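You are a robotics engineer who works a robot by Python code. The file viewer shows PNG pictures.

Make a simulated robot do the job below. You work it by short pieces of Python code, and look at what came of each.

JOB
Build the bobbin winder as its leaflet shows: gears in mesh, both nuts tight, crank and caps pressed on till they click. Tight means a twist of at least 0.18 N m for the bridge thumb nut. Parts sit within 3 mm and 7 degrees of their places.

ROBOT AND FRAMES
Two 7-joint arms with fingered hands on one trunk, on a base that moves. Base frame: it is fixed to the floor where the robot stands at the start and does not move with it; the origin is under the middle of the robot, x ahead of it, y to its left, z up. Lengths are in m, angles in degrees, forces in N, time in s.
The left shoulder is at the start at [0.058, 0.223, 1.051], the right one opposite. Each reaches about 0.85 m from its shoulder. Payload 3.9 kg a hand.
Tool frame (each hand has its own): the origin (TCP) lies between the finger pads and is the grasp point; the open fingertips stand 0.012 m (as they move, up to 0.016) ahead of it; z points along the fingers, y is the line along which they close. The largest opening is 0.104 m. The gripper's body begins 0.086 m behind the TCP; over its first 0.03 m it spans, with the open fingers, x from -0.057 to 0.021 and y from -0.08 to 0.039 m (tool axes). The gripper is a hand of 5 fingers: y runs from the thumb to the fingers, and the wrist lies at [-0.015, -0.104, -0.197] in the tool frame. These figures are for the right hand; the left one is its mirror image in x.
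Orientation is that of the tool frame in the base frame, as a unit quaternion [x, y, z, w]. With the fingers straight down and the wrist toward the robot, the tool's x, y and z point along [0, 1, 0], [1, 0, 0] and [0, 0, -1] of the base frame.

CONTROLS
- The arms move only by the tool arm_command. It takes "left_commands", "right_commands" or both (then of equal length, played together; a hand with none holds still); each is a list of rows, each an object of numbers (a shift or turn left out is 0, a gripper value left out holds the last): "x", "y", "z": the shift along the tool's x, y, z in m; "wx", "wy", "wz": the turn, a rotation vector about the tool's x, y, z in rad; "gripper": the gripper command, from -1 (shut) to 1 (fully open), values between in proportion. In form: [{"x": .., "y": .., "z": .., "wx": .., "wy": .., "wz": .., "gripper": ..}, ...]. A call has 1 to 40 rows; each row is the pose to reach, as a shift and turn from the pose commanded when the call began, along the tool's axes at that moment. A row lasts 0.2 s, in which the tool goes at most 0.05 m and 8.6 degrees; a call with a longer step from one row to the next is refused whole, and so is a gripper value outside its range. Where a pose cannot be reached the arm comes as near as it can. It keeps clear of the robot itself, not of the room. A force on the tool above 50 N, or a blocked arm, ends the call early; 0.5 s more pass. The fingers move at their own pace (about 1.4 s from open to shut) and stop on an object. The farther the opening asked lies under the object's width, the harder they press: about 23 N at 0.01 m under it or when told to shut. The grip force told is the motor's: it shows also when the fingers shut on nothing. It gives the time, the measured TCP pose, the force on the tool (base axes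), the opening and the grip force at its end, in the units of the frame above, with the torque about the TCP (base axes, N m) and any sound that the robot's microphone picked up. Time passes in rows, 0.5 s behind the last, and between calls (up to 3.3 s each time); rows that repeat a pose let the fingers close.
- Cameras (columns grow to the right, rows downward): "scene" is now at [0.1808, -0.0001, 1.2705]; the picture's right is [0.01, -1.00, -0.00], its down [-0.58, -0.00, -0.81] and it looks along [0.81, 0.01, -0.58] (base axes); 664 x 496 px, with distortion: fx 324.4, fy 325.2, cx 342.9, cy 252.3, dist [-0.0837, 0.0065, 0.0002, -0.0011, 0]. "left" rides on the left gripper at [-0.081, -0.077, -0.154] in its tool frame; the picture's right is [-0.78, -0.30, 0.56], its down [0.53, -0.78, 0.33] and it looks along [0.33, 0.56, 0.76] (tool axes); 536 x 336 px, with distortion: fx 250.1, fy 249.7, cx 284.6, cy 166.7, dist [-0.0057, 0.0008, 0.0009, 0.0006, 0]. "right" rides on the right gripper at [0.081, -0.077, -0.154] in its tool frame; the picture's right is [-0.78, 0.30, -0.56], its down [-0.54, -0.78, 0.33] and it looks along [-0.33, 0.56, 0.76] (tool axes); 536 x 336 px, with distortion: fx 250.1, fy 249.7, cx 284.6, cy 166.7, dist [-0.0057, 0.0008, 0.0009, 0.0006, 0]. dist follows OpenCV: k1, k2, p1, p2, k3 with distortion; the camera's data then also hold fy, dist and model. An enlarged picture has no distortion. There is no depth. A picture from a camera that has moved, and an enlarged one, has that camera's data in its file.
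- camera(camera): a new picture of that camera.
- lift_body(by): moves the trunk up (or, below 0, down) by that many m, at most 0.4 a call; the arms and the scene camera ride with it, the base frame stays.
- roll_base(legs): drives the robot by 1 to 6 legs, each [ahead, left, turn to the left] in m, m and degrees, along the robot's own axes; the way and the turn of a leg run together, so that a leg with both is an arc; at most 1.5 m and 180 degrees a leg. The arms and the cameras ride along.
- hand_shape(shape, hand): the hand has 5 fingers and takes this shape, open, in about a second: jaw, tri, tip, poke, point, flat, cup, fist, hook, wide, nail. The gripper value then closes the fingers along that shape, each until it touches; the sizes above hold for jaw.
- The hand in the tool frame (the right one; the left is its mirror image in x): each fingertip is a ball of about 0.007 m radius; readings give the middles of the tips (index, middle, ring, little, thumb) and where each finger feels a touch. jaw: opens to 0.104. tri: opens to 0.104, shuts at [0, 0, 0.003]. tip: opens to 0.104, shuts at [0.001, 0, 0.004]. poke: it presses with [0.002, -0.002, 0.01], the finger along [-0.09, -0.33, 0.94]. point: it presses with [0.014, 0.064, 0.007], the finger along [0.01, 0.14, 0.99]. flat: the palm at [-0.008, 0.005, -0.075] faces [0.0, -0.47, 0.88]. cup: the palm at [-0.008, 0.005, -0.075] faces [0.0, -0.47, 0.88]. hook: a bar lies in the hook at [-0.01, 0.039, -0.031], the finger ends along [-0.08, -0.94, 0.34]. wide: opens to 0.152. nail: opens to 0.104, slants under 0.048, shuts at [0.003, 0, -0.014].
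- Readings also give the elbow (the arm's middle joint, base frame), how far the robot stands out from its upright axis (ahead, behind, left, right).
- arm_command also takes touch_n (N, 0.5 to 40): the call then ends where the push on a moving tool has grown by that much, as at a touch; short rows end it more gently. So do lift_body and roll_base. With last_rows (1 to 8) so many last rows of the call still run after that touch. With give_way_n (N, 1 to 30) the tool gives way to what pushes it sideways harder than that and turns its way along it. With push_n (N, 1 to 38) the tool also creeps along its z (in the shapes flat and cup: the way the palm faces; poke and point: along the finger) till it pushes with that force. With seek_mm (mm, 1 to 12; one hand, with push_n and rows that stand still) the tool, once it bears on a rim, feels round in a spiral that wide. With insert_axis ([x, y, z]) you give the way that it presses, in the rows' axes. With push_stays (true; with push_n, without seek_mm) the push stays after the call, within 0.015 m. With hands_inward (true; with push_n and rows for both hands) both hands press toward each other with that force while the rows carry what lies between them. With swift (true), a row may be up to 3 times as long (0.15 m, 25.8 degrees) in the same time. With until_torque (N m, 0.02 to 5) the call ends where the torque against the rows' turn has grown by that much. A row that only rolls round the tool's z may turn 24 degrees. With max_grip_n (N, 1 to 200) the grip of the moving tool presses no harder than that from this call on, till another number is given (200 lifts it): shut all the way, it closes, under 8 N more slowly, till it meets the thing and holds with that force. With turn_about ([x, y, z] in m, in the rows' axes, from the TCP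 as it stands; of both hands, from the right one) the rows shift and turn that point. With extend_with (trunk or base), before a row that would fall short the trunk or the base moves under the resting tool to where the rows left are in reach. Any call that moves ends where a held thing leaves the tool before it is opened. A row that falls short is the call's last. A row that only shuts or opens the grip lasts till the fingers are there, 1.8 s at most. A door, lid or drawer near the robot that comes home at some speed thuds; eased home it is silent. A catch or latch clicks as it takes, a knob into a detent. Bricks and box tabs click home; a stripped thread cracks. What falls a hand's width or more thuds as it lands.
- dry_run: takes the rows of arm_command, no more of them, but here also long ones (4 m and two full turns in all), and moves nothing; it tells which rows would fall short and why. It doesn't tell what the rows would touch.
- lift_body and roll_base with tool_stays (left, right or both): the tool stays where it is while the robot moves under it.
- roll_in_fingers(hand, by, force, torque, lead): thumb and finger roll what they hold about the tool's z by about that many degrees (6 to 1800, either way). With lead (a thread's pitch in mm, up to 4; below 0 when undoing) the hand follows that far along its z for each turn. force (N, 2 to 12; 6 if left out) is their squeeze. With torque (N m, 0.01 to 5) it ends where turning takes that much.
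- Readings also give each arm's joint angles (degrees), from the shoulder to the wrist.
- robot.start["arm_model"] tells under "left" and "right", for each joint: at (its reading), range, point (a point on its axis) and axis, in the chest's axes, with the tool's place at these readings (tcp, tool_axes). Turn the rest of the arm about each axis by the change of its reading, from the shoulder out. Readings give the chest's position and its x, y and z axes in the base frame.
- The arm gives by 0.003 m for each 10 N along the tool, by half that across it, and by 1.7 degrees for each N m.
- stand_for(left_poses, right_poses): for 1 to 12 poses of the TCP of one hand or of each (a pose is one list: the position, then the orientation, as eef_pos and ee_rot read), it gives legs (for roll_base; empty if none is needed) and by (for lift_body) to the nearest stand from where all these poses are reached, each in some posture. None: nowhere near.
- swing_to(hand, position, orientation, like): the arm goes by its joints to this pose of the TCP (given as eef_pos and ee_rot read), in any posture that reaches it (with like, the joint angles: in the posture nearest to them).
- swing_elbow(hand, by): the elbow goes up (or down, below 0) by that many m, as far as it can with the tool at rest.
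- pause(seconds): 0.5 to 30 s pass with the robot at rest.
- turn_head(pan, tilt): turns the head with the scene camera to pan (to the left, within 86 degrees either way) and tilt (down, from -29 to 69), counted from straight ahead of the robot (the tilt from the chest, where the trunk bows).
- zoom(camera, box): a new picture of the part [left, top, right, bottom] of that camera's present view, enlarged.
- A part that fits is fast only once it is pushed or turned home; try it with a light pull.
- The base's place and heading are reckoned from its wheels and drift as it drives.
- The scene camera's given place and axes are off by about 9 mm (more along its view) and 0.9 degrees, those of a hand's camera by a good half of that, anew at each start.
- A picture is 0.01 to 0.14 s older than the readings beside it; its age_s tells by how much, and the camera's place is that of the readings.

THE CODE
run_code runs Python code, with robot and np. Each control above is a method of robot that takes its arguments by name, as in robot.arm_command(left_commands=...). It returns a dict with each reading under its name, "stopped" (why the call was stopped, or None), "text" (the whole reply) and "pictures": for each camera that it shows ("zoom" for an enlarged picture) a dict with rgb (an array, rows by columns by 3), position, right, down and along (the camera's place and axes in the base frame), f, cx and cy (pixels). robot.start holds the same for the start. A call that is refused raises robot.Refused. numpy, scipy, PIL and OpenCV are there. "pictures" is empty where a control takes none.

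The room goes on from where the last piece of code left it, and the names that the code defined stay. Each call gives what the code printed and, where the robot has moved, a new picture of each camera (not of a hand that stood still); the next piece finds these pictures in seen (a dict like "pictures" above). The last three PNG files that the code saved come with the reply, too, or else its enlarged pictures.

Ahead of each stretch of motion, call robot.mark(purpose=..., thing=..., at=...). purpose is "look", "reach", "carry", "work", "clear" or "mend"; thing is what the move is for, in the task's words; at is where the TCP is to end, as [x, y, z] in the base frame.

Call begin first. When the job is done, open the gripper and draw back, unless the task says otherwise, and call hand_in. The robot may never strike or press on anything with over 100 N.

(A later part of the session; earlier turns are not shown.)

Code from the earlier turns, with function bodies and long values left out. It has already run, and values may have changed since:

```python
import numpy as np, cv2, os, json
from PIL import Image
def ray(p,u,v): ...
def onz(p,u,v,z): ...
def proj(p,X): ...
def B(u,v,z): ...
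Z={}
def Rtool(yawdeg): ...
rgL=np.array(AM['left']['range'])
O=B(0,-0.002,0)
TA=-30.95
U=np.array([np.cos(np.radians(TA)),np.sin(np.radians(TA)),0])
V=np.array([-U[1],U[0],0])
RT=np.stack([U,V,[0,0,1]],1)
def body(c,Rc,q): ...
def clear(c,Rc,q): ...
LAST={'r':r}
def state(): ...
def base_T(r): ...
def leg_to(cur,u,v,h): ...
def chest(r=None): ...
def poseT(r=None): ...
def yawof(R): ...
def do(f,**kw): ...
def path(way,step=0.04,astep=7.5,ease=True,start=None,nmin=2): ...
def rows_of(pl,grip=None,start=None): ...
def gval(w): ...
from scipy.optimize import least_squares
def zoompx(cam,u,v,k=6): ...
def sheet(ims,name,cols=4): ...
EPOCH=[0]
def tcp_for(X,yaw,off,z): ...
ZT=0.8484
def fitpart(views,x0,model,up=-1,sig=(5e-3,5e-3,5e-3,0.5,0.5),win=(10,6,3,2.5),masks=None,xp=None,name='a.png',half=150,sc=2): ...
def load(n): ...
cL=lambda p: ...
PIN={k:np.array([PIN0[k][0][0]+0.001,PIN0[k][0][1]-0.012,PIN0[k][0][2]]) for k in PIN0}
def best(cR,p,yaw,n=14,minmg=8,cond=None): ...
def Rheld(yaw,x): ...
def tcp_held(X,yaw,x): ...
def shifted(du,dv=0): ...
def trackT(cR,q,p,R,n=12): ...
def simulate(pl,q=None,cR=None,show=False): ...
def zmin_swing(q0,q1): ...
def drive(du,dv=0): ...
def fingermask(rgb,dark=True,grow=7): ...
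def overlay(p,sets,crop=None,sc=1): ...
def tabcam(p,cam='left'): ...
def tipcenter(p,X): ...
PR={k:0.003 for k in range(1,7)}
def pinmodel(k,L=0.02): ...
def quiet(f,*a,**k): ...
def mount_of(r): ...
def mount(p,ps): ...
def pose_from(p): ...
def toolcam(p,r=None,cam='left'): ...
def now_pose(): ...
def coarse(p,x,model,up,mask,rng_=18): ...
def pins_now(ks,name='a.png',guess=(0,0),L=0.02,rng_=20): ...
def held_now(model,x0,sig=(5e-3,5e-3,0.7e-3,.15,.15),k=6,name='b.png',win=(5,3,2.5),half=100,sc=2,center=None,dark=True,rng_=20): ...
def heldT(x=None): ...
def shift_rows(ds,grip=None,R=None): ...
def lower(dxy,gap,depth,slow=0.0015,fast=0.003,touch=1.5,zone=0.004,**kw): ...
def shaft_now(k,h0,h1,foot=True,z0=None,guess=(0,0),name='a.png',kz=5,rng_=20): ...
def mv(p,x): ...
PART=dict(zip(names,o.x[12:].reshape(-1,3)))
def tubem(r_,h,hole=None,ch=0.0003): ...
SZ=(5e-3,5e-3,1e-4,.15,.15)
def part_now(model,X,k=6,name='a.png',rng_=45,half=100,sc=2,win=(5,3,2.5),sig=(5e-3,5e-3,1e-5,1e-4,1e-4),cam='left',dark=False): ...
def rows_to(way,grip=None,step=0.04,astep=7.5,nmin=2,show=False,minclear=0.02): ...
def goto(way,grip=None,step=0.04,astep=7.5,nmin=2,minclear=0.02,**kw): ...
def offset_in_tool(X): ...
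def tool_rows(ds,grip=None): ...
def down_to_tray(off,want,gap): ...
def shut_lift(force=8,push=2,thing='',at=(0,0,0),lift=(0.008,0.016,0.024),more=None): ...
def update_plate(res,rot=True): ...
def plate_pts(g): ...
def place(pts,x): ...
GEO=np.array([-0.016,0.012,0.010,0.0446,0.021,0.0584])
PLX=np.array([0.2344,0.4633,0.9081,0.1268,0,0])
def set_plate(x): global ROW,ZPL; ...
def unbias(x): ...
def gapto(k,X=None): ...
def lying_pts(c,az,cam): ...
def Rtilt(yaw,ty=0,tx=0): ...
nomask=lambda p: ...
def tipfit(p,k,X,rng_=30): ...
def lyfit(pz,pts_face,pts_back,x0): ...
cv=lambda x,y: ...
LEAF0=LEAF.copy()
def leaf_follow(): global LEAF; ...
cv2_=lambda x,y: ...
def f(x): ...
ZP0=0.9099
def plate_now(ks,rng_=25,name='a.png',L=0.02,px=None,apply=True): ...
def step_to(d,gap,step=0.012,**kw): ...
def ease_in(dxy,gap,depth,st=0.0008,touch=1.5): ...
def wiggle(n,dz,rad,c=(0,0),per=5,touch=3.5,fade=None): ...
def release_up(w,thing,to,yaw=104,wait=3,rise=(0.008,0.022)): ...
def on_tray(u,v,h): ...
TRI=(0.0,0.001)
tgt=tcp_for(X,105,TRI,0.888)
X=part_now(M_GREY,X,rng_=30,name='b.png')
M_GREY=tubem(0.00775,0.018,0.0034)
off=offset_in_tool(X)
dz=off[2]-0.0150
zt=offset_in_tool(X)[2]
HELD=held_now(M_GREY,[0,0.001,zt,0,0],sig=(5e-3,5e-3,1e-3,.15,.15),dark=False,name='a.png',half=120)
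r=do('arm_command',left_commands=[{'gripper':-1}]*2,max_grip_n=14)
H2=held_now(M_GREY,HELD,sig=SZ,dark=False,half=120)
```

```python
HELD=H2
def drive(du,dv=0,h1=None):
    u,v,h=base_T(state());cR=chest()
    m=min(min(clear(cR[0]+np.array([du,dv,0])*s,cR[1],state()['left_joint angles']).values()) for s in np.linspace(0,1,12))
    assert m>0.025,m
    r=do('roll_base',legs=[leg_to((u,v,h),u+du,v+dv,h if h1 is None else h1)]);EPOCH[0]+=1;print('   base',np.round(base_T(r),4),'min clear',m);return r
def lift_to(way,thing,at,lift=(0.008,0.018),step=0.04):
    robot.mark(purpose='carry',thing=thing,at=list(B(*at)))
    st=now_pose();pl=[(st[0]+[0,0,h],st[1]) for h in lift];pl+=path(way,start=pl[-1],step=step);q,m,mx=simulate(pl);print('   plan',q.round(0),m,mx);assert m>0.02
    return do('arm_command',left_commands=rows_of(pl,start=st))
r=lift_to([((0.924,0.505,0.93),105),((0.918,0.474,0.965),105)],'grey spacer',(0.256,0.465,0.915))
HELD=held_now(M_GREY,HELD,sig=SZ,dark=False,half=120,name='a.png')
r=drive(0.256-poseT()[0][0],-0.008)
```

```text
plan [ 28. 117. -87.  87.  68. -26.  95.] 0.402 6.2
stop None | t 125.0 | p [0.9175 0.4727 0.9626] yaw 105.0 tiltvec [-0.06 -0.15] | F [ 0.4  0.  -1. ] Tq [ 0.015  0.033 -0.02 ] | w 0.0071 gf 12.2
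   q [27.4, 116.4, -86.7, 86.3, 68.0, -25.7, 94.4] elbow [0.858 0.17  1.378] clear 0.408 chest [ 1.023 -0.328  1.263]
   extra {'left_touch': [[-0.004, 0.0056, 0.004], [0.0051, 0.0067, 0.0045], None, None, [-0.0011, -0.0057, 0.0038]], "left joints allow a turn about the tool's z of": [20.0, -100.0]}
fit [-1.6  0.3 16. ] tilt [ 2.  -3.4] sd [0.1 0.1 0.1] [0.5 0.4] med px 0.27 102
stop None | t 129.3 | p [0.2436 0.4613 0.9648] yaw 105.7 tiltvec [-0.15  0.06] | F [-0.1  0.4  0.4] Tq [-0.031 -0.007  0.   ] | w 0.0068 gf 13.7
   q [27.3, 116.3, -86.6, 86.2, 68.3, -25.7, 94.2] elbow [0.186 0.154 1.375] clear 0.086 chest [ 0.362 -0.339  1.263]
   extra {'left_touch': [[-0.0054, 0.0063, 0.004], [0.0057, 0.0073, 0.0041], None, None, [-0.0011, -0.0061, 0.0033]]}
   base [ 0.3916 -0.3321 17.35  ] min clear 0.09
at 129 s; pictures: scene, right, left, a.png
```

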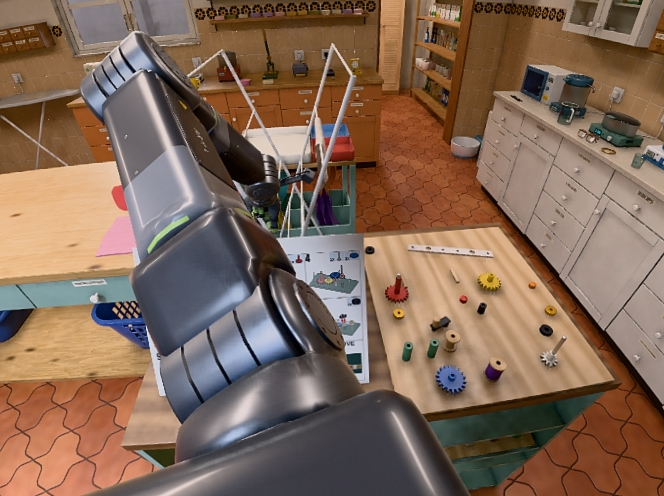

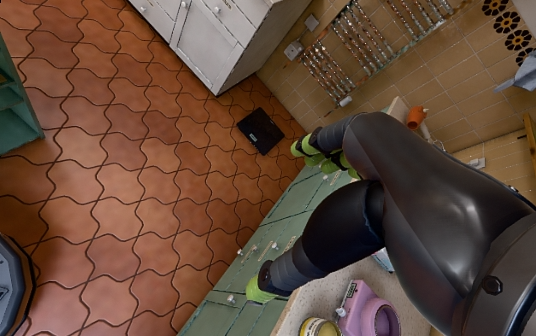

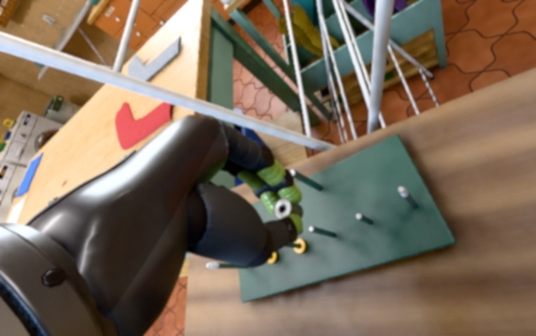

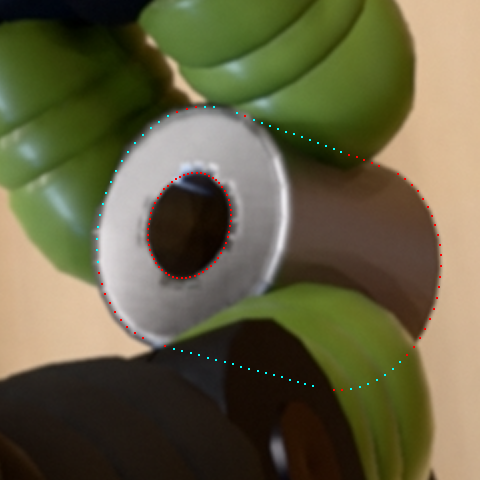

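```python
PLREF=np.array([0.2392,0.4687,np.radians(6.8)]);LEAF=LEAF0.copy()
def reframe(seen_xy,ref_xy,dth):
    """turn and shift the table frame so that what is seen at seen_xy, turned by dth, gets ref_xy"""
    global O,U,V,TA,RT
    Xb=B(seen_xy[0],seen_xy[1],0);TA=TA+np.degrees(dth)
    U=np.array([np.cos(np.radians(TA)),np.sin(np.radians(TA)),0]);V=np.array([-U[1],U[0],0]);RT=np.stack([U,V,[0,0,1]],1)
    O=Xb-U*ref_xy[0]-V*ref_xy[1];print('   reframed: base',np.round(base_T(state()),4),'tcp',poseT()[0])
def anchor():
    reframe(PLX[:2],PLREF[:2],PLX[3]-PLREF[2]);set_plate(np.array([PLREF[0],PLREF[1],PLX[2],PLREF[2],0,0]))
def rough_plate(px):
    v=tabcam(robot.camera(camera='left')['pictures']['left']);A=np.array([plate_pts(GEO)[k][:2] for k in px]);Bm=np.array([onz(v,*px[k],ZP0+plate_pts(GEO)[k][2]-0.0007)[:2] for k in px])
    a=A-A.mean(0);b=Bm-Bm.mean(0);th=np.arctan2((a[:,0]*b[:,1]-a[:,1]*b[:,0]).sum(),(a*b).sum()) if len(px)>1 else PLX[3]
    c=Bm.mean(0)-np.array([[np.cos(th),-np.sin(th)],[np.sin(th),np.cos(th)]])@A.mean(0);set_plate(np.array([c[0],c[1],ZP0,th,0,0]));print('   rough',c,np.degrees(th))
rough_plate({4:(311,229),5:(358,215),6:(402,189)})
plate_now([4,5,6],name='c.png');anchor()
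HELD=held_now(M_GREY,HELD,sig=SZ,dark=False,half=120);BIAS=np.radians([0.4,-0.5]);d=gapto(4)
```

```text
rough [0.2167 0.4525] 8.109529665918906
   plate [0.2165 0.4523 0.9094] row 8.17 moved [-0.2 -0.2 -0.5] resid [-0.7 -0.1  1.1  0.3 -0.7 -0.4 -0.6  0.1  0.2  0.2] 
   reframed: base [ 0.3955 -0.3196 15.9793] tcp [0.2665 0.477  0.9648]
fit [-1.4  0.2 16.1] tilt [ 2.7 -2.2] sd [0.1 0.2 0.1] [0.7 0.4] med px 0.28 96
   pin - part (mm) [ -7.55  -5.9  -37.48] lean [-2.   1.9]
at 129 s; pictures: c.png, b.png
```

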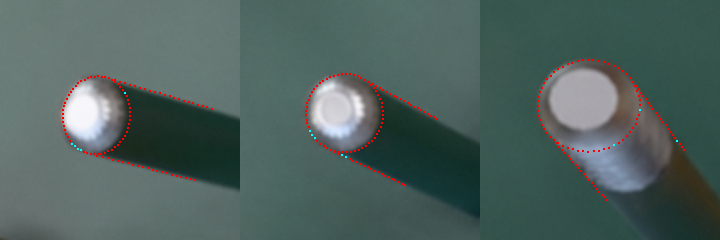

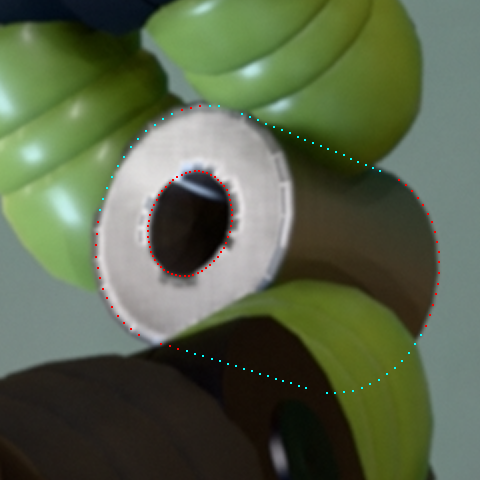

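```python
def over(k,gap,yaw=105,X=None,step=0.02):
    p_,R=tcp_held((PIN[k] if X is None else X)+[0,0,gap],yaw,unbias(HELD));return goto([(p_,R)],step=step,nmin=3)
r=over(4,0.008)
plate_now([5,6,7],name='c.png',rng_=30)
HELD=held_now(M_GREY,HELD,sig=SZ,dark=False,half=120);d=gapto(4)
X4=shaft_now(4,0.002,0.042);print(X4-PIN[4])
```

```text
plan: rows 3 q [ 31. 113. -91.  88.  53. -28. 108.] clear 0.067 max dq 5.9
stop None | t 130.4 | p [0.2585 0.4709 0.9336] yaw 105.1 tiltvec [-2.17  1.96] | F [ 0.  -0.4 -0.3] Tq [-0.003 -0.036 -0.01 ] | w 0.0065 gf 13.6
   q [30.6, 113.1, -91.3, 87.3, 53.1, -28.2, 108.1] elbow [0.197 0.178 1.36 ] clear 0.066 chest [ 0.363 -0.326  1.262]
   extra {'left_touch': [[-0.0054, 0.0052, 0.0045], [0.0069, 0.0058, 0.0045], None, None, [-0.0009, -0.0067, 0.0031]], "left joints allow a turn about the tool's z of": [100.0, -110.0]}
   plate [0.2397 0.468  0.9114] row 7.10 moved [ 0.5 -0.7  2.1] resid [ 0.   0.7 -2.4 -2.5  0.6 -0.2  1.9  0.5  0.5  0.2] 
fit [-1.1  0.1 16.1] tilt [ 1.7 -2. ] sd [0.1 0.2 0.1] [0.6 0.4] med px 0.26 96
   pin - part (mm) [ 1.37 -1.16 -6.89] lean [ 0.4 -1.2]
fit [260.3 471.  856.9] tilt [ 0. -0.] sd [0.1 0.1 0. ] [0. 0.] med px 0.25 130
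[-0.0002  0.0005 -0.0545]
at 130 s; pictures: scene, left, c.png, b.png, a.png
```

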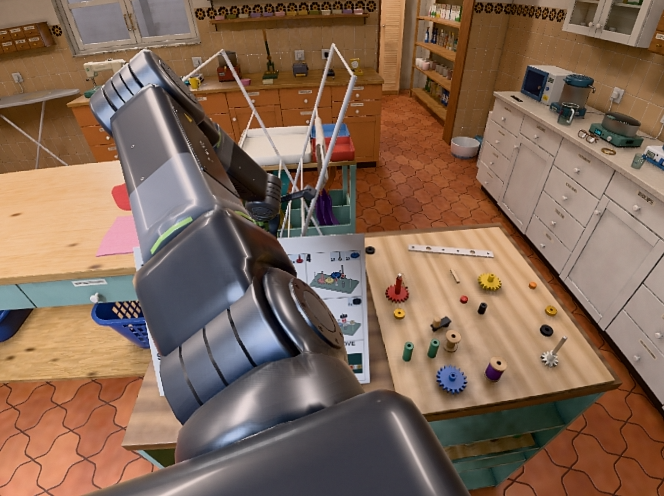

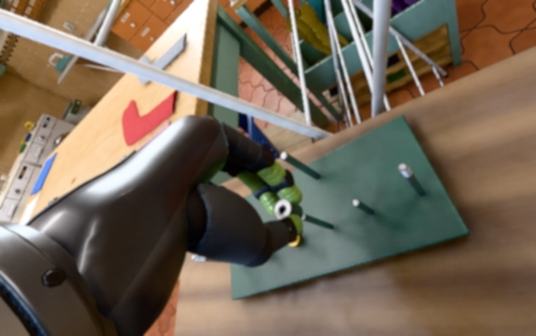

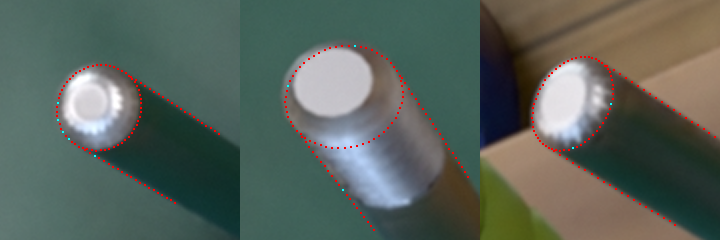

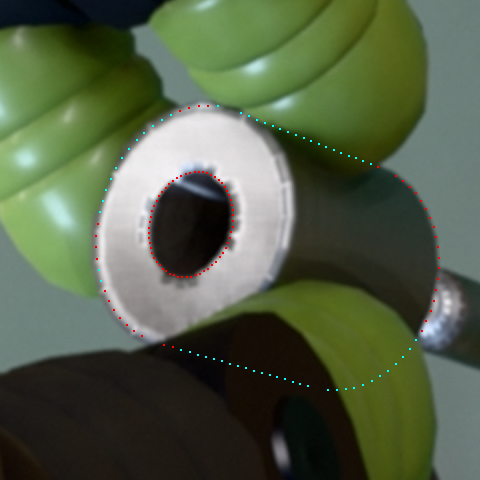

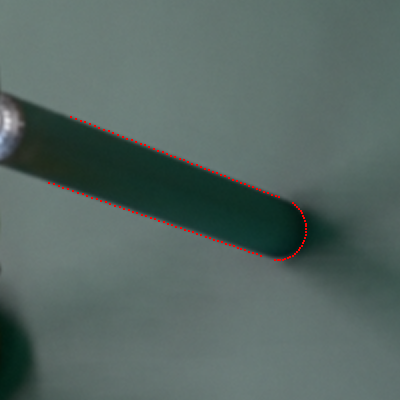

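```python
def pinmodel(k,L=0.02):
    if k in (1,6): return [('c',0.0,0.002,'all'),('s',-0.002,-L,0.003)]
    return [('c',-0.0015*PR[k]/0.003,PR[k],'all'),('s',-0.003,-L,PR[k])]
def fit_pins(views_,x0):
    ob={}
    P=place(plate_pts(GEO),x0)
    for k,p in views_.items():
        H,W=p['rgb'].shape[:2];X=P[k];mk=nomask(p);xi=coarse(p,np.r_[X,0,0],pinmodel(k),1,mk,30)
        xx=quiet(fitpart,[p],xi,pinmodel(k),up=1,sig=(5e-3,5e-3,1e-5,1e-4,1e-4),win=(4,2.5),masks=[mk],half=70,sc=2,name=f't{k}.png');ob[k]=(p,proj(p,xx[:3]-[0,0,0.0015])[0])
    def f(x):
        P=place(plate_pts(GEO),x);return np.r_[np.concatenate([(proj(p,P[k]-[0,0,0.0015])[0]-uv)/0.8 for k,(p,uv) in ob.items() if k!=6]),x[4:]/0.002]
    o=least_squares(f,x0,x_scale=1e-3);P=place(plate_pts(GEO),o.x);p,uv=ob[6];o_,r_=ray(p,*uv);t=((P[6]-o_)[:2]@r_[:2])/(r_[:2]@r_[:2]);Xc=o_+r_*t+[0,0,0.0015]
    print(o.x,o.fun.round(1),'pin 6 seen - model',(Xc-P[6])*1e3,'px',proj(p,P[6]-[0,0,0.0015])[0]-uv)
tc0=lambda n:tabcam(load(n))
dO=B(0,0,0)
# the saved views are in the older frame; start from the tips as seen
for names_ in (dict(zip((4,5,6,7),('239_zoom','240_zoom','241_zoom','242_zoom'))),):
    vs={k:tc0(n) for k,n in names_.items()};p=vs[4];X4_=onz(p,268,166,ZP0);p=vs[5];X5_=onz(p,268,166,ZP0-0.016);dd=(X5_-X4_)[:2];th=np.arctan2(dd[1],dd[0])
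    fit_pins(vs,np.array([*(X4_[:2]-0.021*dd/np.linalg.norm(dd)),ZP0,th,0,0]))
sheet([np.array(Image.open(f't{k}.png')) for k in (4,5,6,7)],'a.png')
for k in (4,5,6,7): os.remove(f't{k}.png')
plate_now([5,6,7],name='c.png',rng_=30);d=gapto(4);X4=shaft_now(4,0.002,0.042,name=None);print(X4-PIN[4])
```

```text
[0.2567 0.4774 0.9101 0.1046 0.0002 0.0003] [-0.4  0.4  0.  -0.4  0.4  0.   0.1  0.1] pin 6 seen - model [ 0.3535 -0.1197 -1.1982] px [-6.1347 -5.695 ]
   plate [0.2396 0.468  0.9113] row 7.12 moved [-0.1  0.1 -0.1] resid [ 0.   0.5 -1.8 -1.5  0.5 -0.1  1.8  0.   0.4  0.2] 
   pin - part (mm) [ 1.31 -1.1  -7.02] lean [ 0.4 -1.2]
fit [260.3 471.1 856.8] tilt [ 0. -0.] sd [0.1 0.1 0. ] [0. 0.] med px 0.25 130
[-0.0002  0.0004 -0.0545]
at 130 s; pictures: a.png, c.png
```

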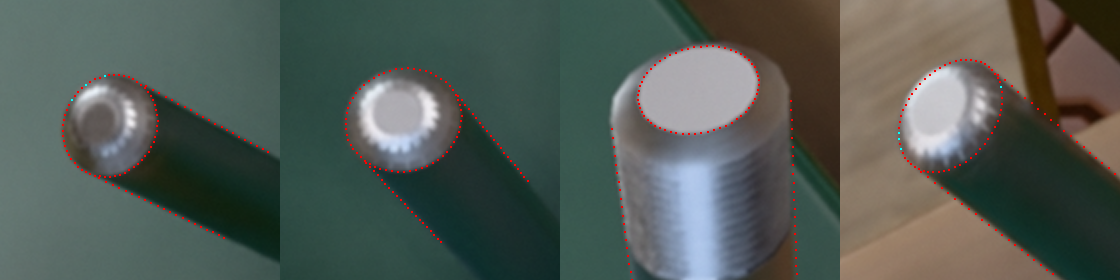

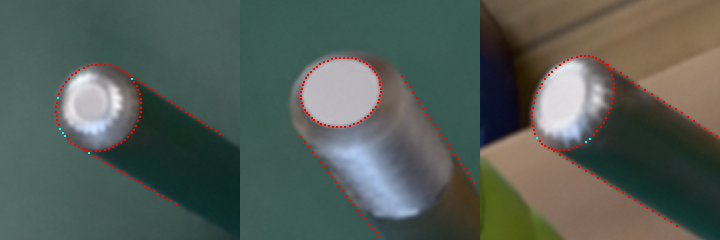

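```python
GEO=np.array([-0.016,0.011,0.010,0.045,0.021,0.0584]);set_plate(PLX.copy())
import inspect
def plate_now(ks,rng_=25,name='c.png',L=0.02,px=None,apply=True):
    v=tabcam(robot.camera(camera='left')['pictures']['left']);ob={};outs=[]
    for k in ks:
        X=PIN[k].copy()
        if px and k in px: X=onz(v,*px[k],X[2]-0.0007);X[2]=PIN[k][2]
        u,w=proj(v,X)[0]
        if not(8<u<528 and 8<w<328): print(k,'out');continue
        p=tabcam(zoompx('left',u,w));mk=nomask(p);x0=coarse(p,np.r_[X,0,0],pinmodel(k,L),1,mk,rng_)
        xx=quiet(fitpart,[p],x0,pinmodel(k,L),up=1,sig=(5e-3,5e-3,1e-5,1e-4,1e-4),win=(4,2.5),masks=[mk],half=60,sc=2,name='t.png')
        outs.append(np.array(Image.open('t.png')));ob[k]=(p,proj(p,xx[:3]-[0,0,0.0015])[0])
    os.remove('t.png')
    if name: sheet(outs,name,5)
    x0=PLX.copy();x0[2]=ZP0;x0[4:]=0
    def f(x):
        P=place(plate_pts(GEO),x);e=[]
        for k,(p,uv) in ob.items(): e+=list((proj(p,P[k]-[0,0,0.0015])[0]-uv)/1.0)
        return np.r_[e,(x[2]-ZP0)/0.0008,(x[3]-x0[3])/0.01,x[4:]/0.002]
    o=least_squares(f,x0,x_scale=1e-3,loss='soft_l1');d=o.x-PLX;ok=np.abs(o.fun).max()<4.5
    print('   plate',o.x[:3],'row %.2f'%np.degrees(o.x[3]),'moved',(d[:3]*1e3).round(1),'resid',o.fun.round(1),'' if ok else 'BAD FIT')
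    LAST['plateobs']=ob;assert ok
    if apply: set_plate(o.x)
    return o.x
plate_now([5,6,7]);d=gapto(4);X4=shaft_now(4,0.002,0.042,name=None);print(X4-PIN[4])
d[:2]+=0.5*(X4-PIN[4])[:2]
def enter(d,depth=0.007,rad=0.0006,dz=0.0005,touch=4.0,per=5):
    """side correction, close the gap, then circle gently while sinking"""
    gap=-d[2];ds=[];n0=max(1,int(np.ceil(gap/0.003)))
    for i in range(1,n0+1): ds.append((d[0],d[1],-gap*i/n0))
    n=int(round(depth/dz))
    for i in range(1,n+1):
        a=2*np.pi*i/per;r_=rad*min(1,i/2,(n-i)/3)
        ds.append((d[0]+r_*np.cos(a),d[1]+r_*np.sin(a),-gap-dz*i))
    return do('arm_command',left_commands=shift_rows(ds),touch_n=touch)
r=enter(d)
HELD=held_now(M_GREY,HELD,sig=SZ,dark=False,half=120)
```

```text
plate [0.2394 0.4682 0.9109] row 7.02 moved [-0.2  0.2 -0.4] resid [-0.8  0.6  0.  -0.5  1.2  0.1  1.2 -0.2  0.6  0. ] 
   pin - part (mm) [ 1.09 -0.92 -7.42] lean [ 0.4 -1.2]
fit [260.1 471.2 856.4] tilt [ 0. -0.] sd [0.1 0.1 0. ] [0. 0.] med px 0.32 130
[-0.0001  0.0004 -0.0545]
stop stopped in row 17 (left hand): the force on the tool changed by as much as was asked; the commanded pose now lies on the row's line, as far along as the tool got | t 134.2 | p [0.2594 0.4694 0.9224] yaw 104.7 tiltvec [-2.2   2.07] | F [ 0.3 -0.4  2.1] Tq [-0.014  0.004 -0.01 ] | w 0.0065 gf 13.7
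   q [31.3, 111.6, -92.7, 86.6, 50.8, -28.2, 110.5] elbow [0.204 0.183 1.348] clear 0.059 chest [ 0.364 -0.327  1.261]
   extra {'left_touch': [[-0.0051, 0.0043, 0.0043], [0.0057, 0.0061, 0.0042], None, None, [0.0, -0.0062, 0.003]], "left joints allow a turn about the tool's z of": [100.0, -110.0], 'stopped in row 17 (left hand)': "the force on the tool changed by as much as was asked; the commanded pose now lies on the row's line, as far along as the tool got"}
fit [-1.   0.  16.1] tilt [ 2.1 -2.1] sd [0.1 0.2 0.1] [0.8 0.4] med px 0.28 96
at 134 s; pictures: scene, left, c.png, b.png
```

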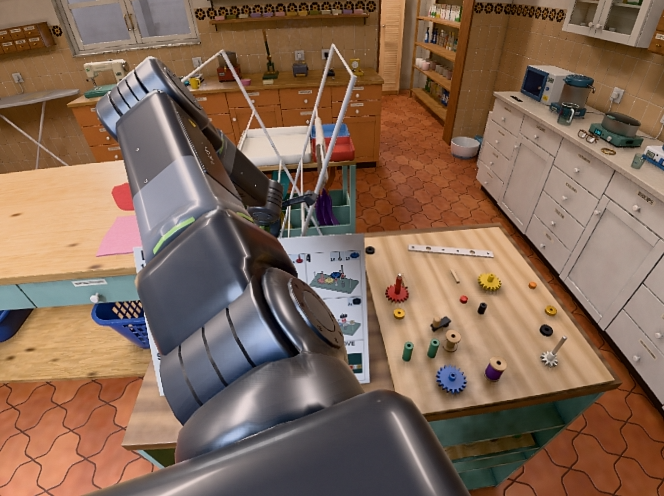

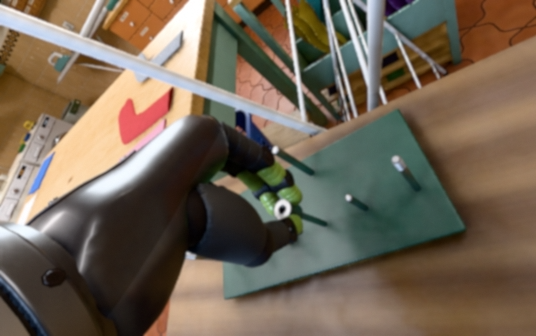

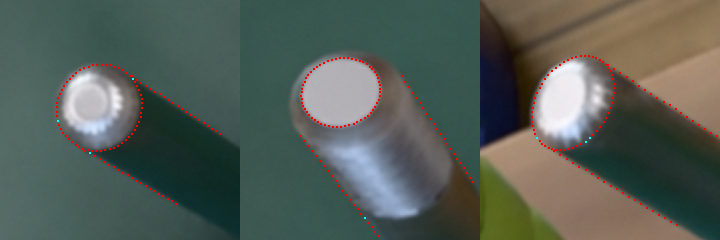

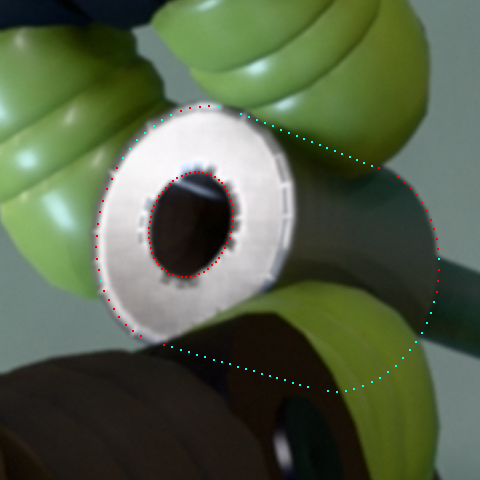

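```python
plate_now([5,6,7]);d=gapto(4);X4=shaft_now(4,0.002,0.04,name='a.png');print(X4-PIN[4])
r=do('pause',seconds=0.6);print(RT.T@r['left_mean force'])
```

```text
plate [0.2389 0.4683 0.9113] row 6.93 moved [-0.5  0.1  0.4] resid [-0.5  0.7 -0.1 -0.5  1.1  0.1  1.7 -0.2  0.6  0.1] 
   pin - part (mm) [0.17 0.41 4.27] lean [ 0.3 -0.8]
fit [259.7 471.2 856.8] tilt [-0. -0.] sd [0.1 0.1 0. ] [0. 0.] med px 0.29 124
[-0.      0.0003 -0.0545]
stop None | t 134.8 | p [0.258  0.4668 0.9221] yaw 104.7 tiltvec [-2.2   2.07] | F [ 0.9 -0.3  2.4] Tq [ 0.014 -0.004  0.   ] | w 0.0065 gf 14.0
   q [31.4, 111.8, -92.9, 86.8, 50.4, -28.1, 110.9] elbow [0.203 0.182 1.35 ] clear 0.059 chest [ 0.364 -0.327  1.261]
   extra {'left_mean force': [0.42, -0.02, 2.19], 'left_touch': [[-0.0052, 0.005, 0.0036], [0.0054, 0.0053, 0.0034], None, None, [0.0002, -0.0074, 0.0033]], 'right_mean force': [-0.07, -0.17, -0.2]}
[0.3751 0.1899 2.19  ]
at 135 s; pictures: scene, c.png, a.png
```

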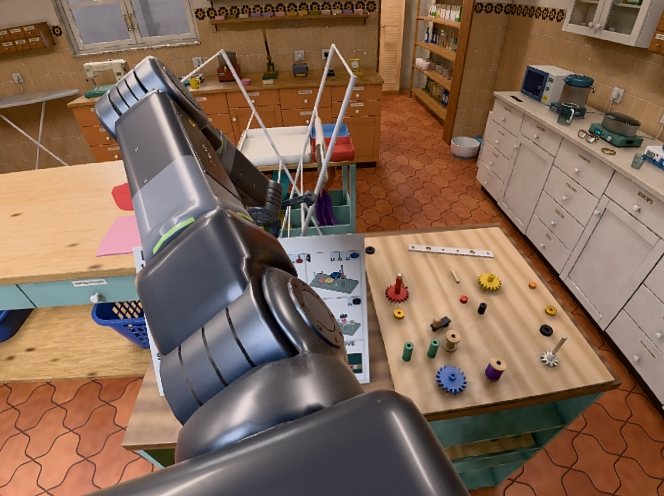

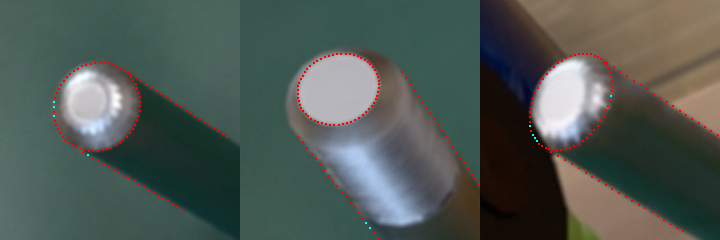

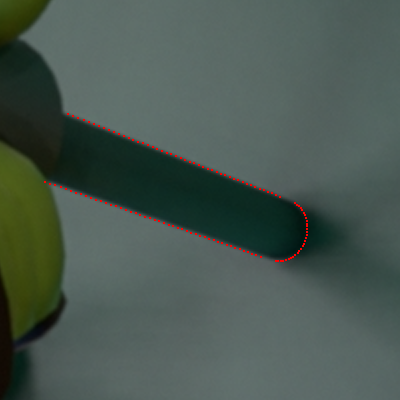

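```python
r=wiggle(12,0.0006,0.0005,c=(-0.0003,0.0006),touch=7)
plate_now([5,6]);HELD=held_now(M_GREY,HELD,sig=SZ,dark=False,half=120);d=gapto(4)
```

```text
stop stopped in row 12 (left hand): the force on the tool changed by as much as was asked; the commanded pose now lies on the row's line, as far along as the tool got | t 137.7 | p [0.2584 0.4718 0.9174] yaw 104.8 tiltvec [-2.23  1.81] | F [-1.   0.5  0.4] Tq [-0.005  0.009  0.   ] | w 0.0074 gf 13.7
   q [31.3, 111.0, -93.1, 85.8, 50.7, -27.7, 110.7] elbow [0.206 0.183 1.349] clear 0.06 chest [ 0.364 -0.325  1.262]
   extra {'left_touch': [[-0.0053, 0.004, 0.003], [0.0055, 0.0059, 0.0039], None, None, [0.001, -0.0067, 0.0028]], "left joints allow a turn about the tool's z of": [100.0, -100.0], 'stopped in row 12 (left hand)': "the force on the tool changed by as much as was asked; the commanded pose now lies on the row's line, as far along as the tool got"}
   plate [0.239  0.4692 0.9097] row 6.76 moved [ 0.1  0.9 -1.6] resid [-0.1  0.1  0.1 -0.1 -0.3 -0.3  0.   0. ] 
fit [-0.4  0.  16.1] tilt [ 2.3 -2.8] sd [0.1 0.3 0.1] [0.9 0.4] med px 0.27 95
   pin - part (mm) [ 1.77 -1.18  9.1 ] lean [-0.5 -0.5]
at 138 s; pictures: scene, left, c.png, b.png
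```

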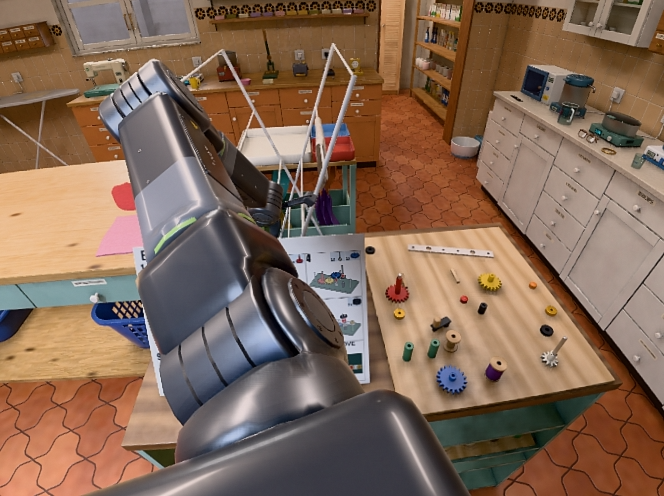

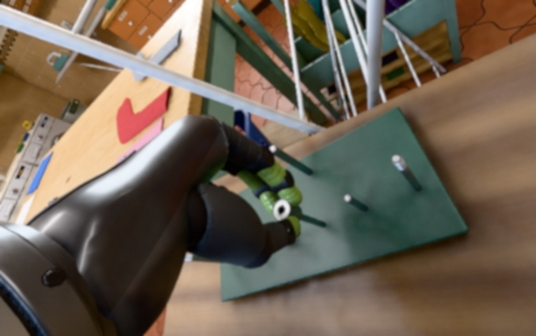

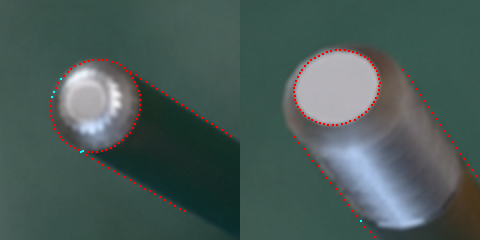

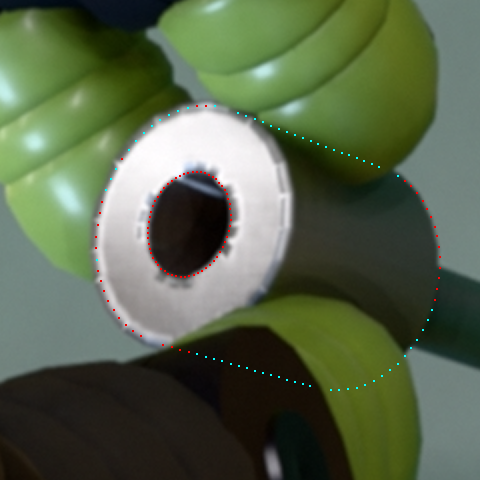

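```python
r=do('arm_command',left_commands=shift_rows([(0.0002,-0.0002,-0.001*i) for i in range(1,11)]),touch_n=5)
plate_now([5,6]);HELD=held_now(M_GREY[:3],HELD,sig=SZ,dark=False,half=120);d=gapto(4)
```

```text
stop None | t 140.0 | p [0.2577 0.4716 0.9078] yaw 105.0 tiltvec [-2.27  1.92] | F [-0.3  0.2  0.2] Tq [0.012 0.019 0.06 ] | w 0.0069 gf 9.6
   q [31.8, 109.4, -94.4, 84.6, 49.2, -27.4, 112.4] elbow [0.205 0.188 1.338] clear 0.056 chest [ 0.364 -0.327  1.262]
   extra {'left_touch': [[-0.0047, 0.0044, 0.0034], [0.0049, 0.0063, 0.0042], None, None, [0.0001, -0.0073, 0.0032]], "left joints allow a turn about the tool's z of": [90.0, -100.0]}
   plate [0.2397 0.4697 0.9103] row 6.74 moved [0.7 0.4 0.6] resid [ 0.3 -0.1 -0.2  0.1  0.5 -0.  -0.   0.1] 
fit [-1.  -0.1 16.1] tilt [-1.4 -1.6] sd [0.1 0.3 0.1] [1.2 0.8] med px 0.13 44
   pin - part (mm) [ 1.3  -1.43 18.5 ] lean [ 1.6 -3.9]
at 140 s; pictures: scene, left, c.png, b.png
```

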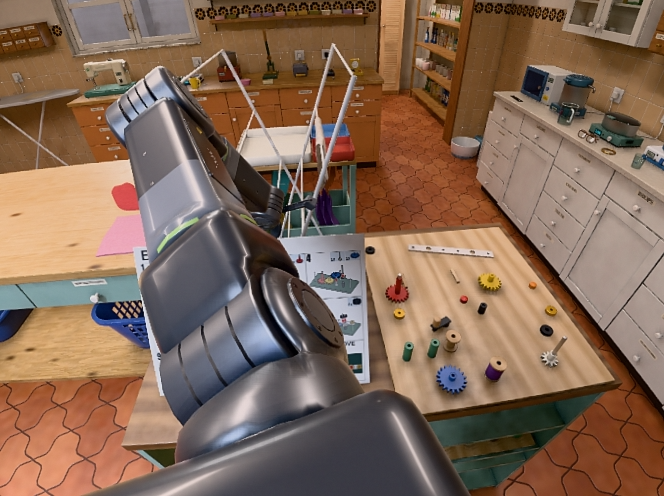

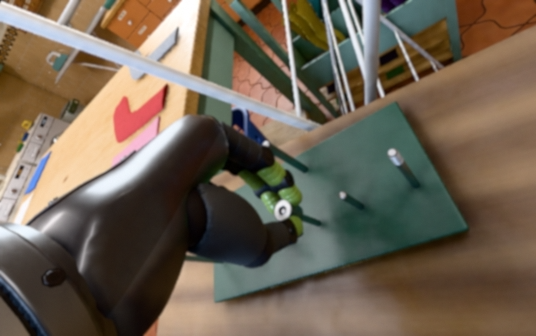

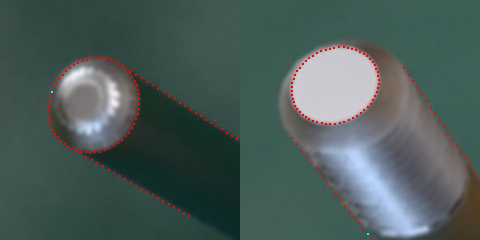

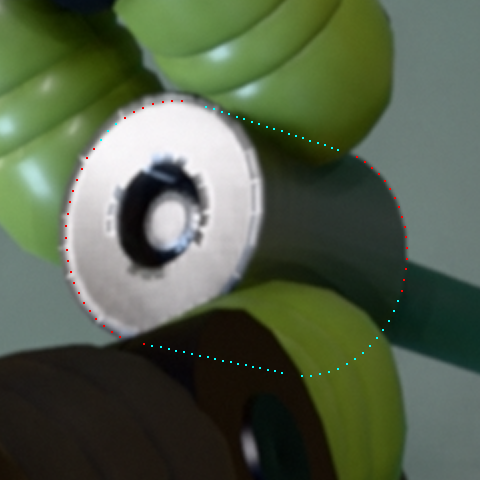

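```python
r=do('arm_command',left_commands=shift_rows([(0,0,-0.003*i) for i in range(1,4)]),touch_n=5)
r=release_up(0.024,'grey spacer',(0.262,0.468,0.965),yaw=105,rise=(0.01,0.028))
a=zoompx('left',340,225,3);Image.fromarray(a['rgb']).save('b.png')
plate_now([4,5,6]);anchor()
```

```text
stop None | t 141.0 | p [0.2595 0.4719 0.8983] yaw 105.0 tiltvec [-2.16  1.96] | F [-1.4 -0.8 -0.1] Tq [-0.019  0.012  0.   ] | w 0.007 gf 9.8
   q [32.2, 108.2, -95.5, 83.7, 47.8, -27.1, 114.0] elbow [0.209 0.19  1.33 ] clear 0.052 chest [ 0.363 -0.327  1.262]
   extra {'left_touch': [[-0.0055, 0.0047, 0.0031], [0.0046, 0.0066, 0.0032], None, None, [-0.0014, -0.0071, 0.003]], "left joints allow a turn about the tool's z of": [90.0, -100.0]}
   plan [ 28. 118. -87.  89.  65. -26.  98.] 0.051 6.8
stop None | t 143.8 | p [0.2632 0.4685 0.967 ] yaw 105.1 tiltvec [0. 0.] | F [0.3 0.1 0.2] Tq [ 0.05  -0.006  0.   ] | w 0.0238 gf 0.1
   q [27.0, 117.9, -86.8, 88.7, 65.9, -26.0, 97.6] elbow [0.202 0.168 1.385] clear 0.089 chest [ 0.364 -0.327  1.262]
   extra {"left joints allow a turn about the tool's z of": [110.0, -110.0]}
   plate [0.2397 0.4687 0.9088] row 7.04 moved [-0.  -1.  -1.5] resid [-0.5  0.  -0.  -0.   0.3 -0.1 -1.4  0.5 -0.  -0.1] 
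   reframed: base [ 0.3917 -0.3202 15.7402] tcp [0.2628 0.4684 0.967 ]
at 144 s; pictures: scene, left, b.png, c.png
```

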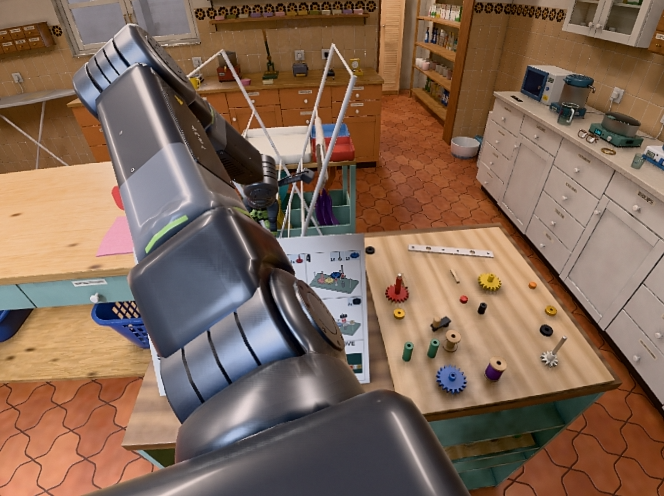

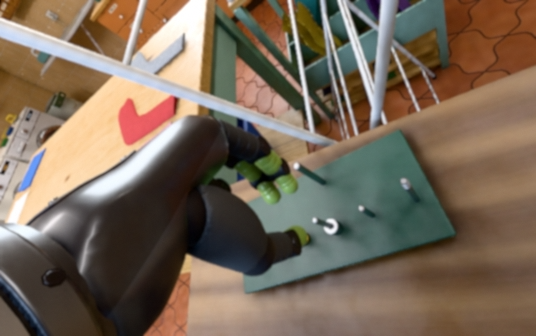

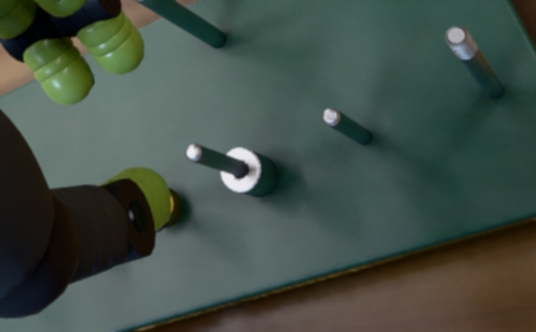

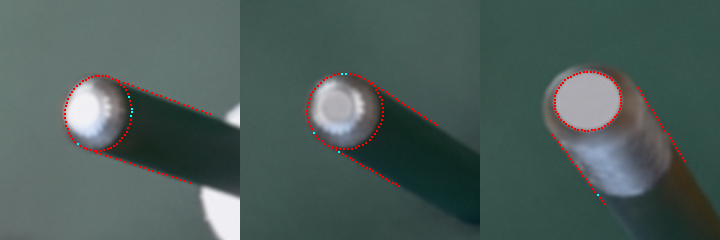

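```python
def trip(Xp,zg,du,yaw,zh=0.965,q0=None,p0=None,back=None,via=None):
    cR=shifted(du);st=p0 or now_pose();st=(st[0]+[du,0,0],st[1]);q=np.array(state()['left_joint angles'] if q0 is None else q0,float)
    way=([(via,(yaw+yawof(st[1]))/2)] if via is not None else [])+[((Xp[0],Xp[1],zh),yaw)]
    pl=path(way,start=st)+[(np.array([Xp[0],Xp[1],z_]),Rtool(yaw)) for z_ in np.linspace(zh,zg,5)[1:]]
    q1,m1,mx=simulate(pl,q,cR);q2,m2,_=simulate(pl[::-1]+[st],q1,cR)
    mg=np.minimum(q1-rgL[:,0],rgL[:,1]-q1).min()
    print('du %.2f yaw %d rows %d'%(du,yaw,len(pl)),'q',q1.round(0),'elbow',body(*cR,q1)[3][3].round(2),'clear',m1,'margin %.0f'%mg,'dq',mx,'back',q2.round(0))
for du in (0.0,0.1,0.2,0.3,0.4):
    for yaw in (75,100): trip(PART['black'],0.873,du,yaw,via=(0.58+du*0.3,0.42,0.97) if du<0.25 else None)
```

```text
du 0.00 yaw 75 rows 21 q [ 42.  51. -54.  88.  25. -85.  92.] elbow [0.42 0.18 1.11] clear -0.011 margin 30 dq 6.2 back [ 26. 118. -86.  89.  66. -26.  98.]
du 0.00 yaw 100 rows 21 q [ 47.  43. -54.  78.  25. -99. 109.] elbow [0.46 0.15 1.1 ] clear -0.006 margin 16 dq 7.1 back [ 25. 118. -86.  89.  66. -26.  99.]
du 0.10 yaw 75 rows 19 q [ 30.  67. -53. 107.  27. -83. 101.] elbow [0.43 0.21 1.15] clear -0.014 margin 32 dq 5.8 back [ 26. 118. -86.  89.  66. -26.  98.]
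du 0.10 yaw 100 rows 19 q [  35.   59.  -53.  100.   30. -100.  118.] elbow [0.47 0.19 1.12] clear -0.019 margin 15 dq 6.9 back [ 26. 118. -86.  89.  66. -26.  98.]
du 0.20 yaw 75 rows 17 q [ 22.  85. -60. 121.  26. -73. 115.] elbow [0.47 0.22 1.22] clear 0.052 margin 23 dq 5.9 back [ 27. 118. -86.  89.  66. -26.  98.]
du 0.20 yaw 100 rows 17 q [ 25.  76. -55. 116.  34. -92. 129.] elbow [0.49 0.21 1.18] clear 0.02 margin 23 dq 7.6 back [ 26. 118. -86.  89.  66. -26.  98.]
du 0.30 yaw 75 rows 14 q [ 33. 100. -87. 129.  14. -62. 129.] elbow [0.53 0.21 1.29] clear 0.11 margin 15 dq 8.1 back [ 27. 118. -86.  89.  66. -26.  98.]
du 0.30 yaw 100 rows 14 q [ 27.  93. -75. 127.  31. -79. 142.] elbow [0.55 0.22 1.26] clear 0.115 margin 17 dq 7.7 back [ 27. 118. -86.  89.  66. -26.  98.]
du 0.40 yaw 75 rows 13 q [  55.  114. -121.  131.   -2.  -51.  131.] elbow [0.55 0.16 1.32] clear 0.147 margin 13 dq 9.9 back [ 26. 118. -86.  89.  66. -26.  98.]
du 0.40 yaw 100 rows 13 q [  37.  106. -101.  133.   17.  -67.  150.] elbow [0.6  0.19 1.32] clear 0.178 margin 11 dq 8.4 back [ 27. 118. -86.  89.  66. -26.  98.]
at 144 s; pictures: none, as the robot has not moved
```

```python
robot.mark(purpose='reach',thing='black spacer',at=list(B(0.7555,0.2216,0.872)))
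r=drive(0.29,-0.008)
M_BLACK=tubem(0.00775,0.028,0.0034)
r=goto([((0.748,0.222,0.925),82)],grip=gval(0.032))
```

```text
stop None | t 146.5 | p [0.5459 0.459  0.9676] yaw 105.1 tiltvec [-0.04  0.11] | F [-0.4 -0.1  0.5] Tq [ 0.009  0.005 -0.01 ] | w 0.0238 gf 0.1
   q [27.1, 117.9, -87.1, 88.7, 65.7, -25.8, 97.8] elbow [0.48  0.159 1.385] clear 0.101 chest [ 0.647 -0.337  1.262]
   base [ 0.6786 -0.3285 16.1402] min clear 0.085
   plan: rows 10 q [ 37. 105. -80. 133.  28. -67. 124.] clear 0.094 max dq 8.5
stop None | t 149.5 | p [0.7464 0.2225 0.9245] yaw 82.3 tiltvec [-0.23 -0.04] | F [ 0.5  0.1 -0.5] Tq [-0.013 -0.019  0.   ] | w 0.0301 gf 0.0
   q [36.9, 105.0, -80.5, 133.1, 27.9, -66.9, 124.2] elbow [0.498 0.188 1.317] clear 0.133 chest [ 0.647 -0.337  1.262]
   extra {"left joints allow a turn about the tool's z of": [360.0, -70.0]}
at 150 s; pictures: scene, right, left
```

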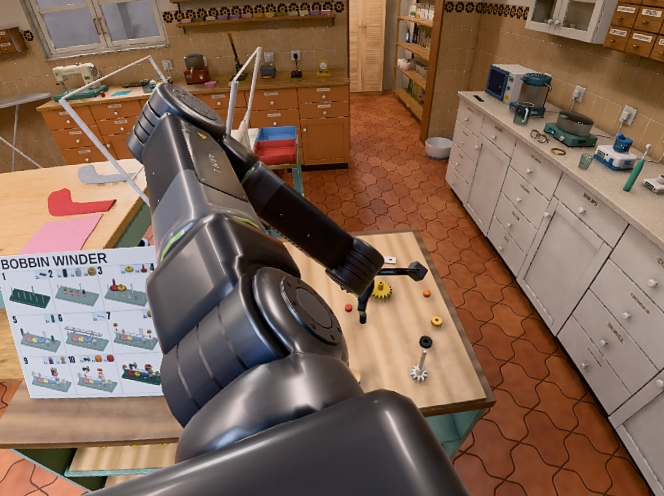

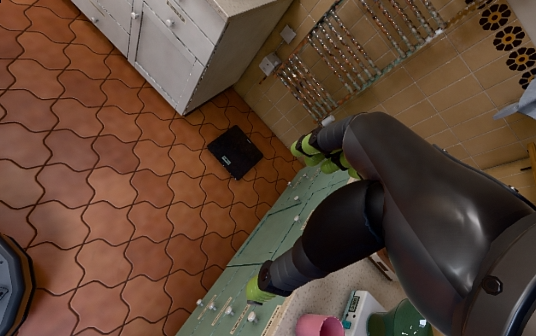

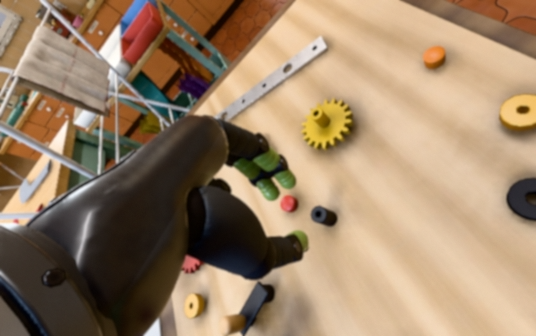

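```python
def gamma(p,g=0.55):
    q=dict(p);q['rgb']=(255*(p['rgb']/255.)**g).astype(np.uint8);return q
X=part_now(M_BLACK,on_tray(318,214,0.028),rng_=20,half=120);print(offset_in_tool(X))
Z['redcap']=tabcam(zoompx('left',288,203));Z['nut2']=tabcam(zoompx('left',515,112,4));Z['disc2']=tabcam(zoompx('left',520,200,4));Z['orange']=tabcam(zoompx('left',434,56));Z['yellowA']=tabcam(zoompx('left',328,123,5));Z['nut1']=tabcam(zoompx('left',195,305))
sheet([Z[k]['rgb'] for k in ('redcap','orange','nut2','disc2','yellowA','nut1')],'b.png',2)
```

```text
fit [757.1 224.4 848.4] tilt [0. 0.] sd [0. 0. 0.] [0. 0.] med px 0.47 177
[-0.0074  0.003   0.0755]
at 150 s; pictures: a.png, b.png
```

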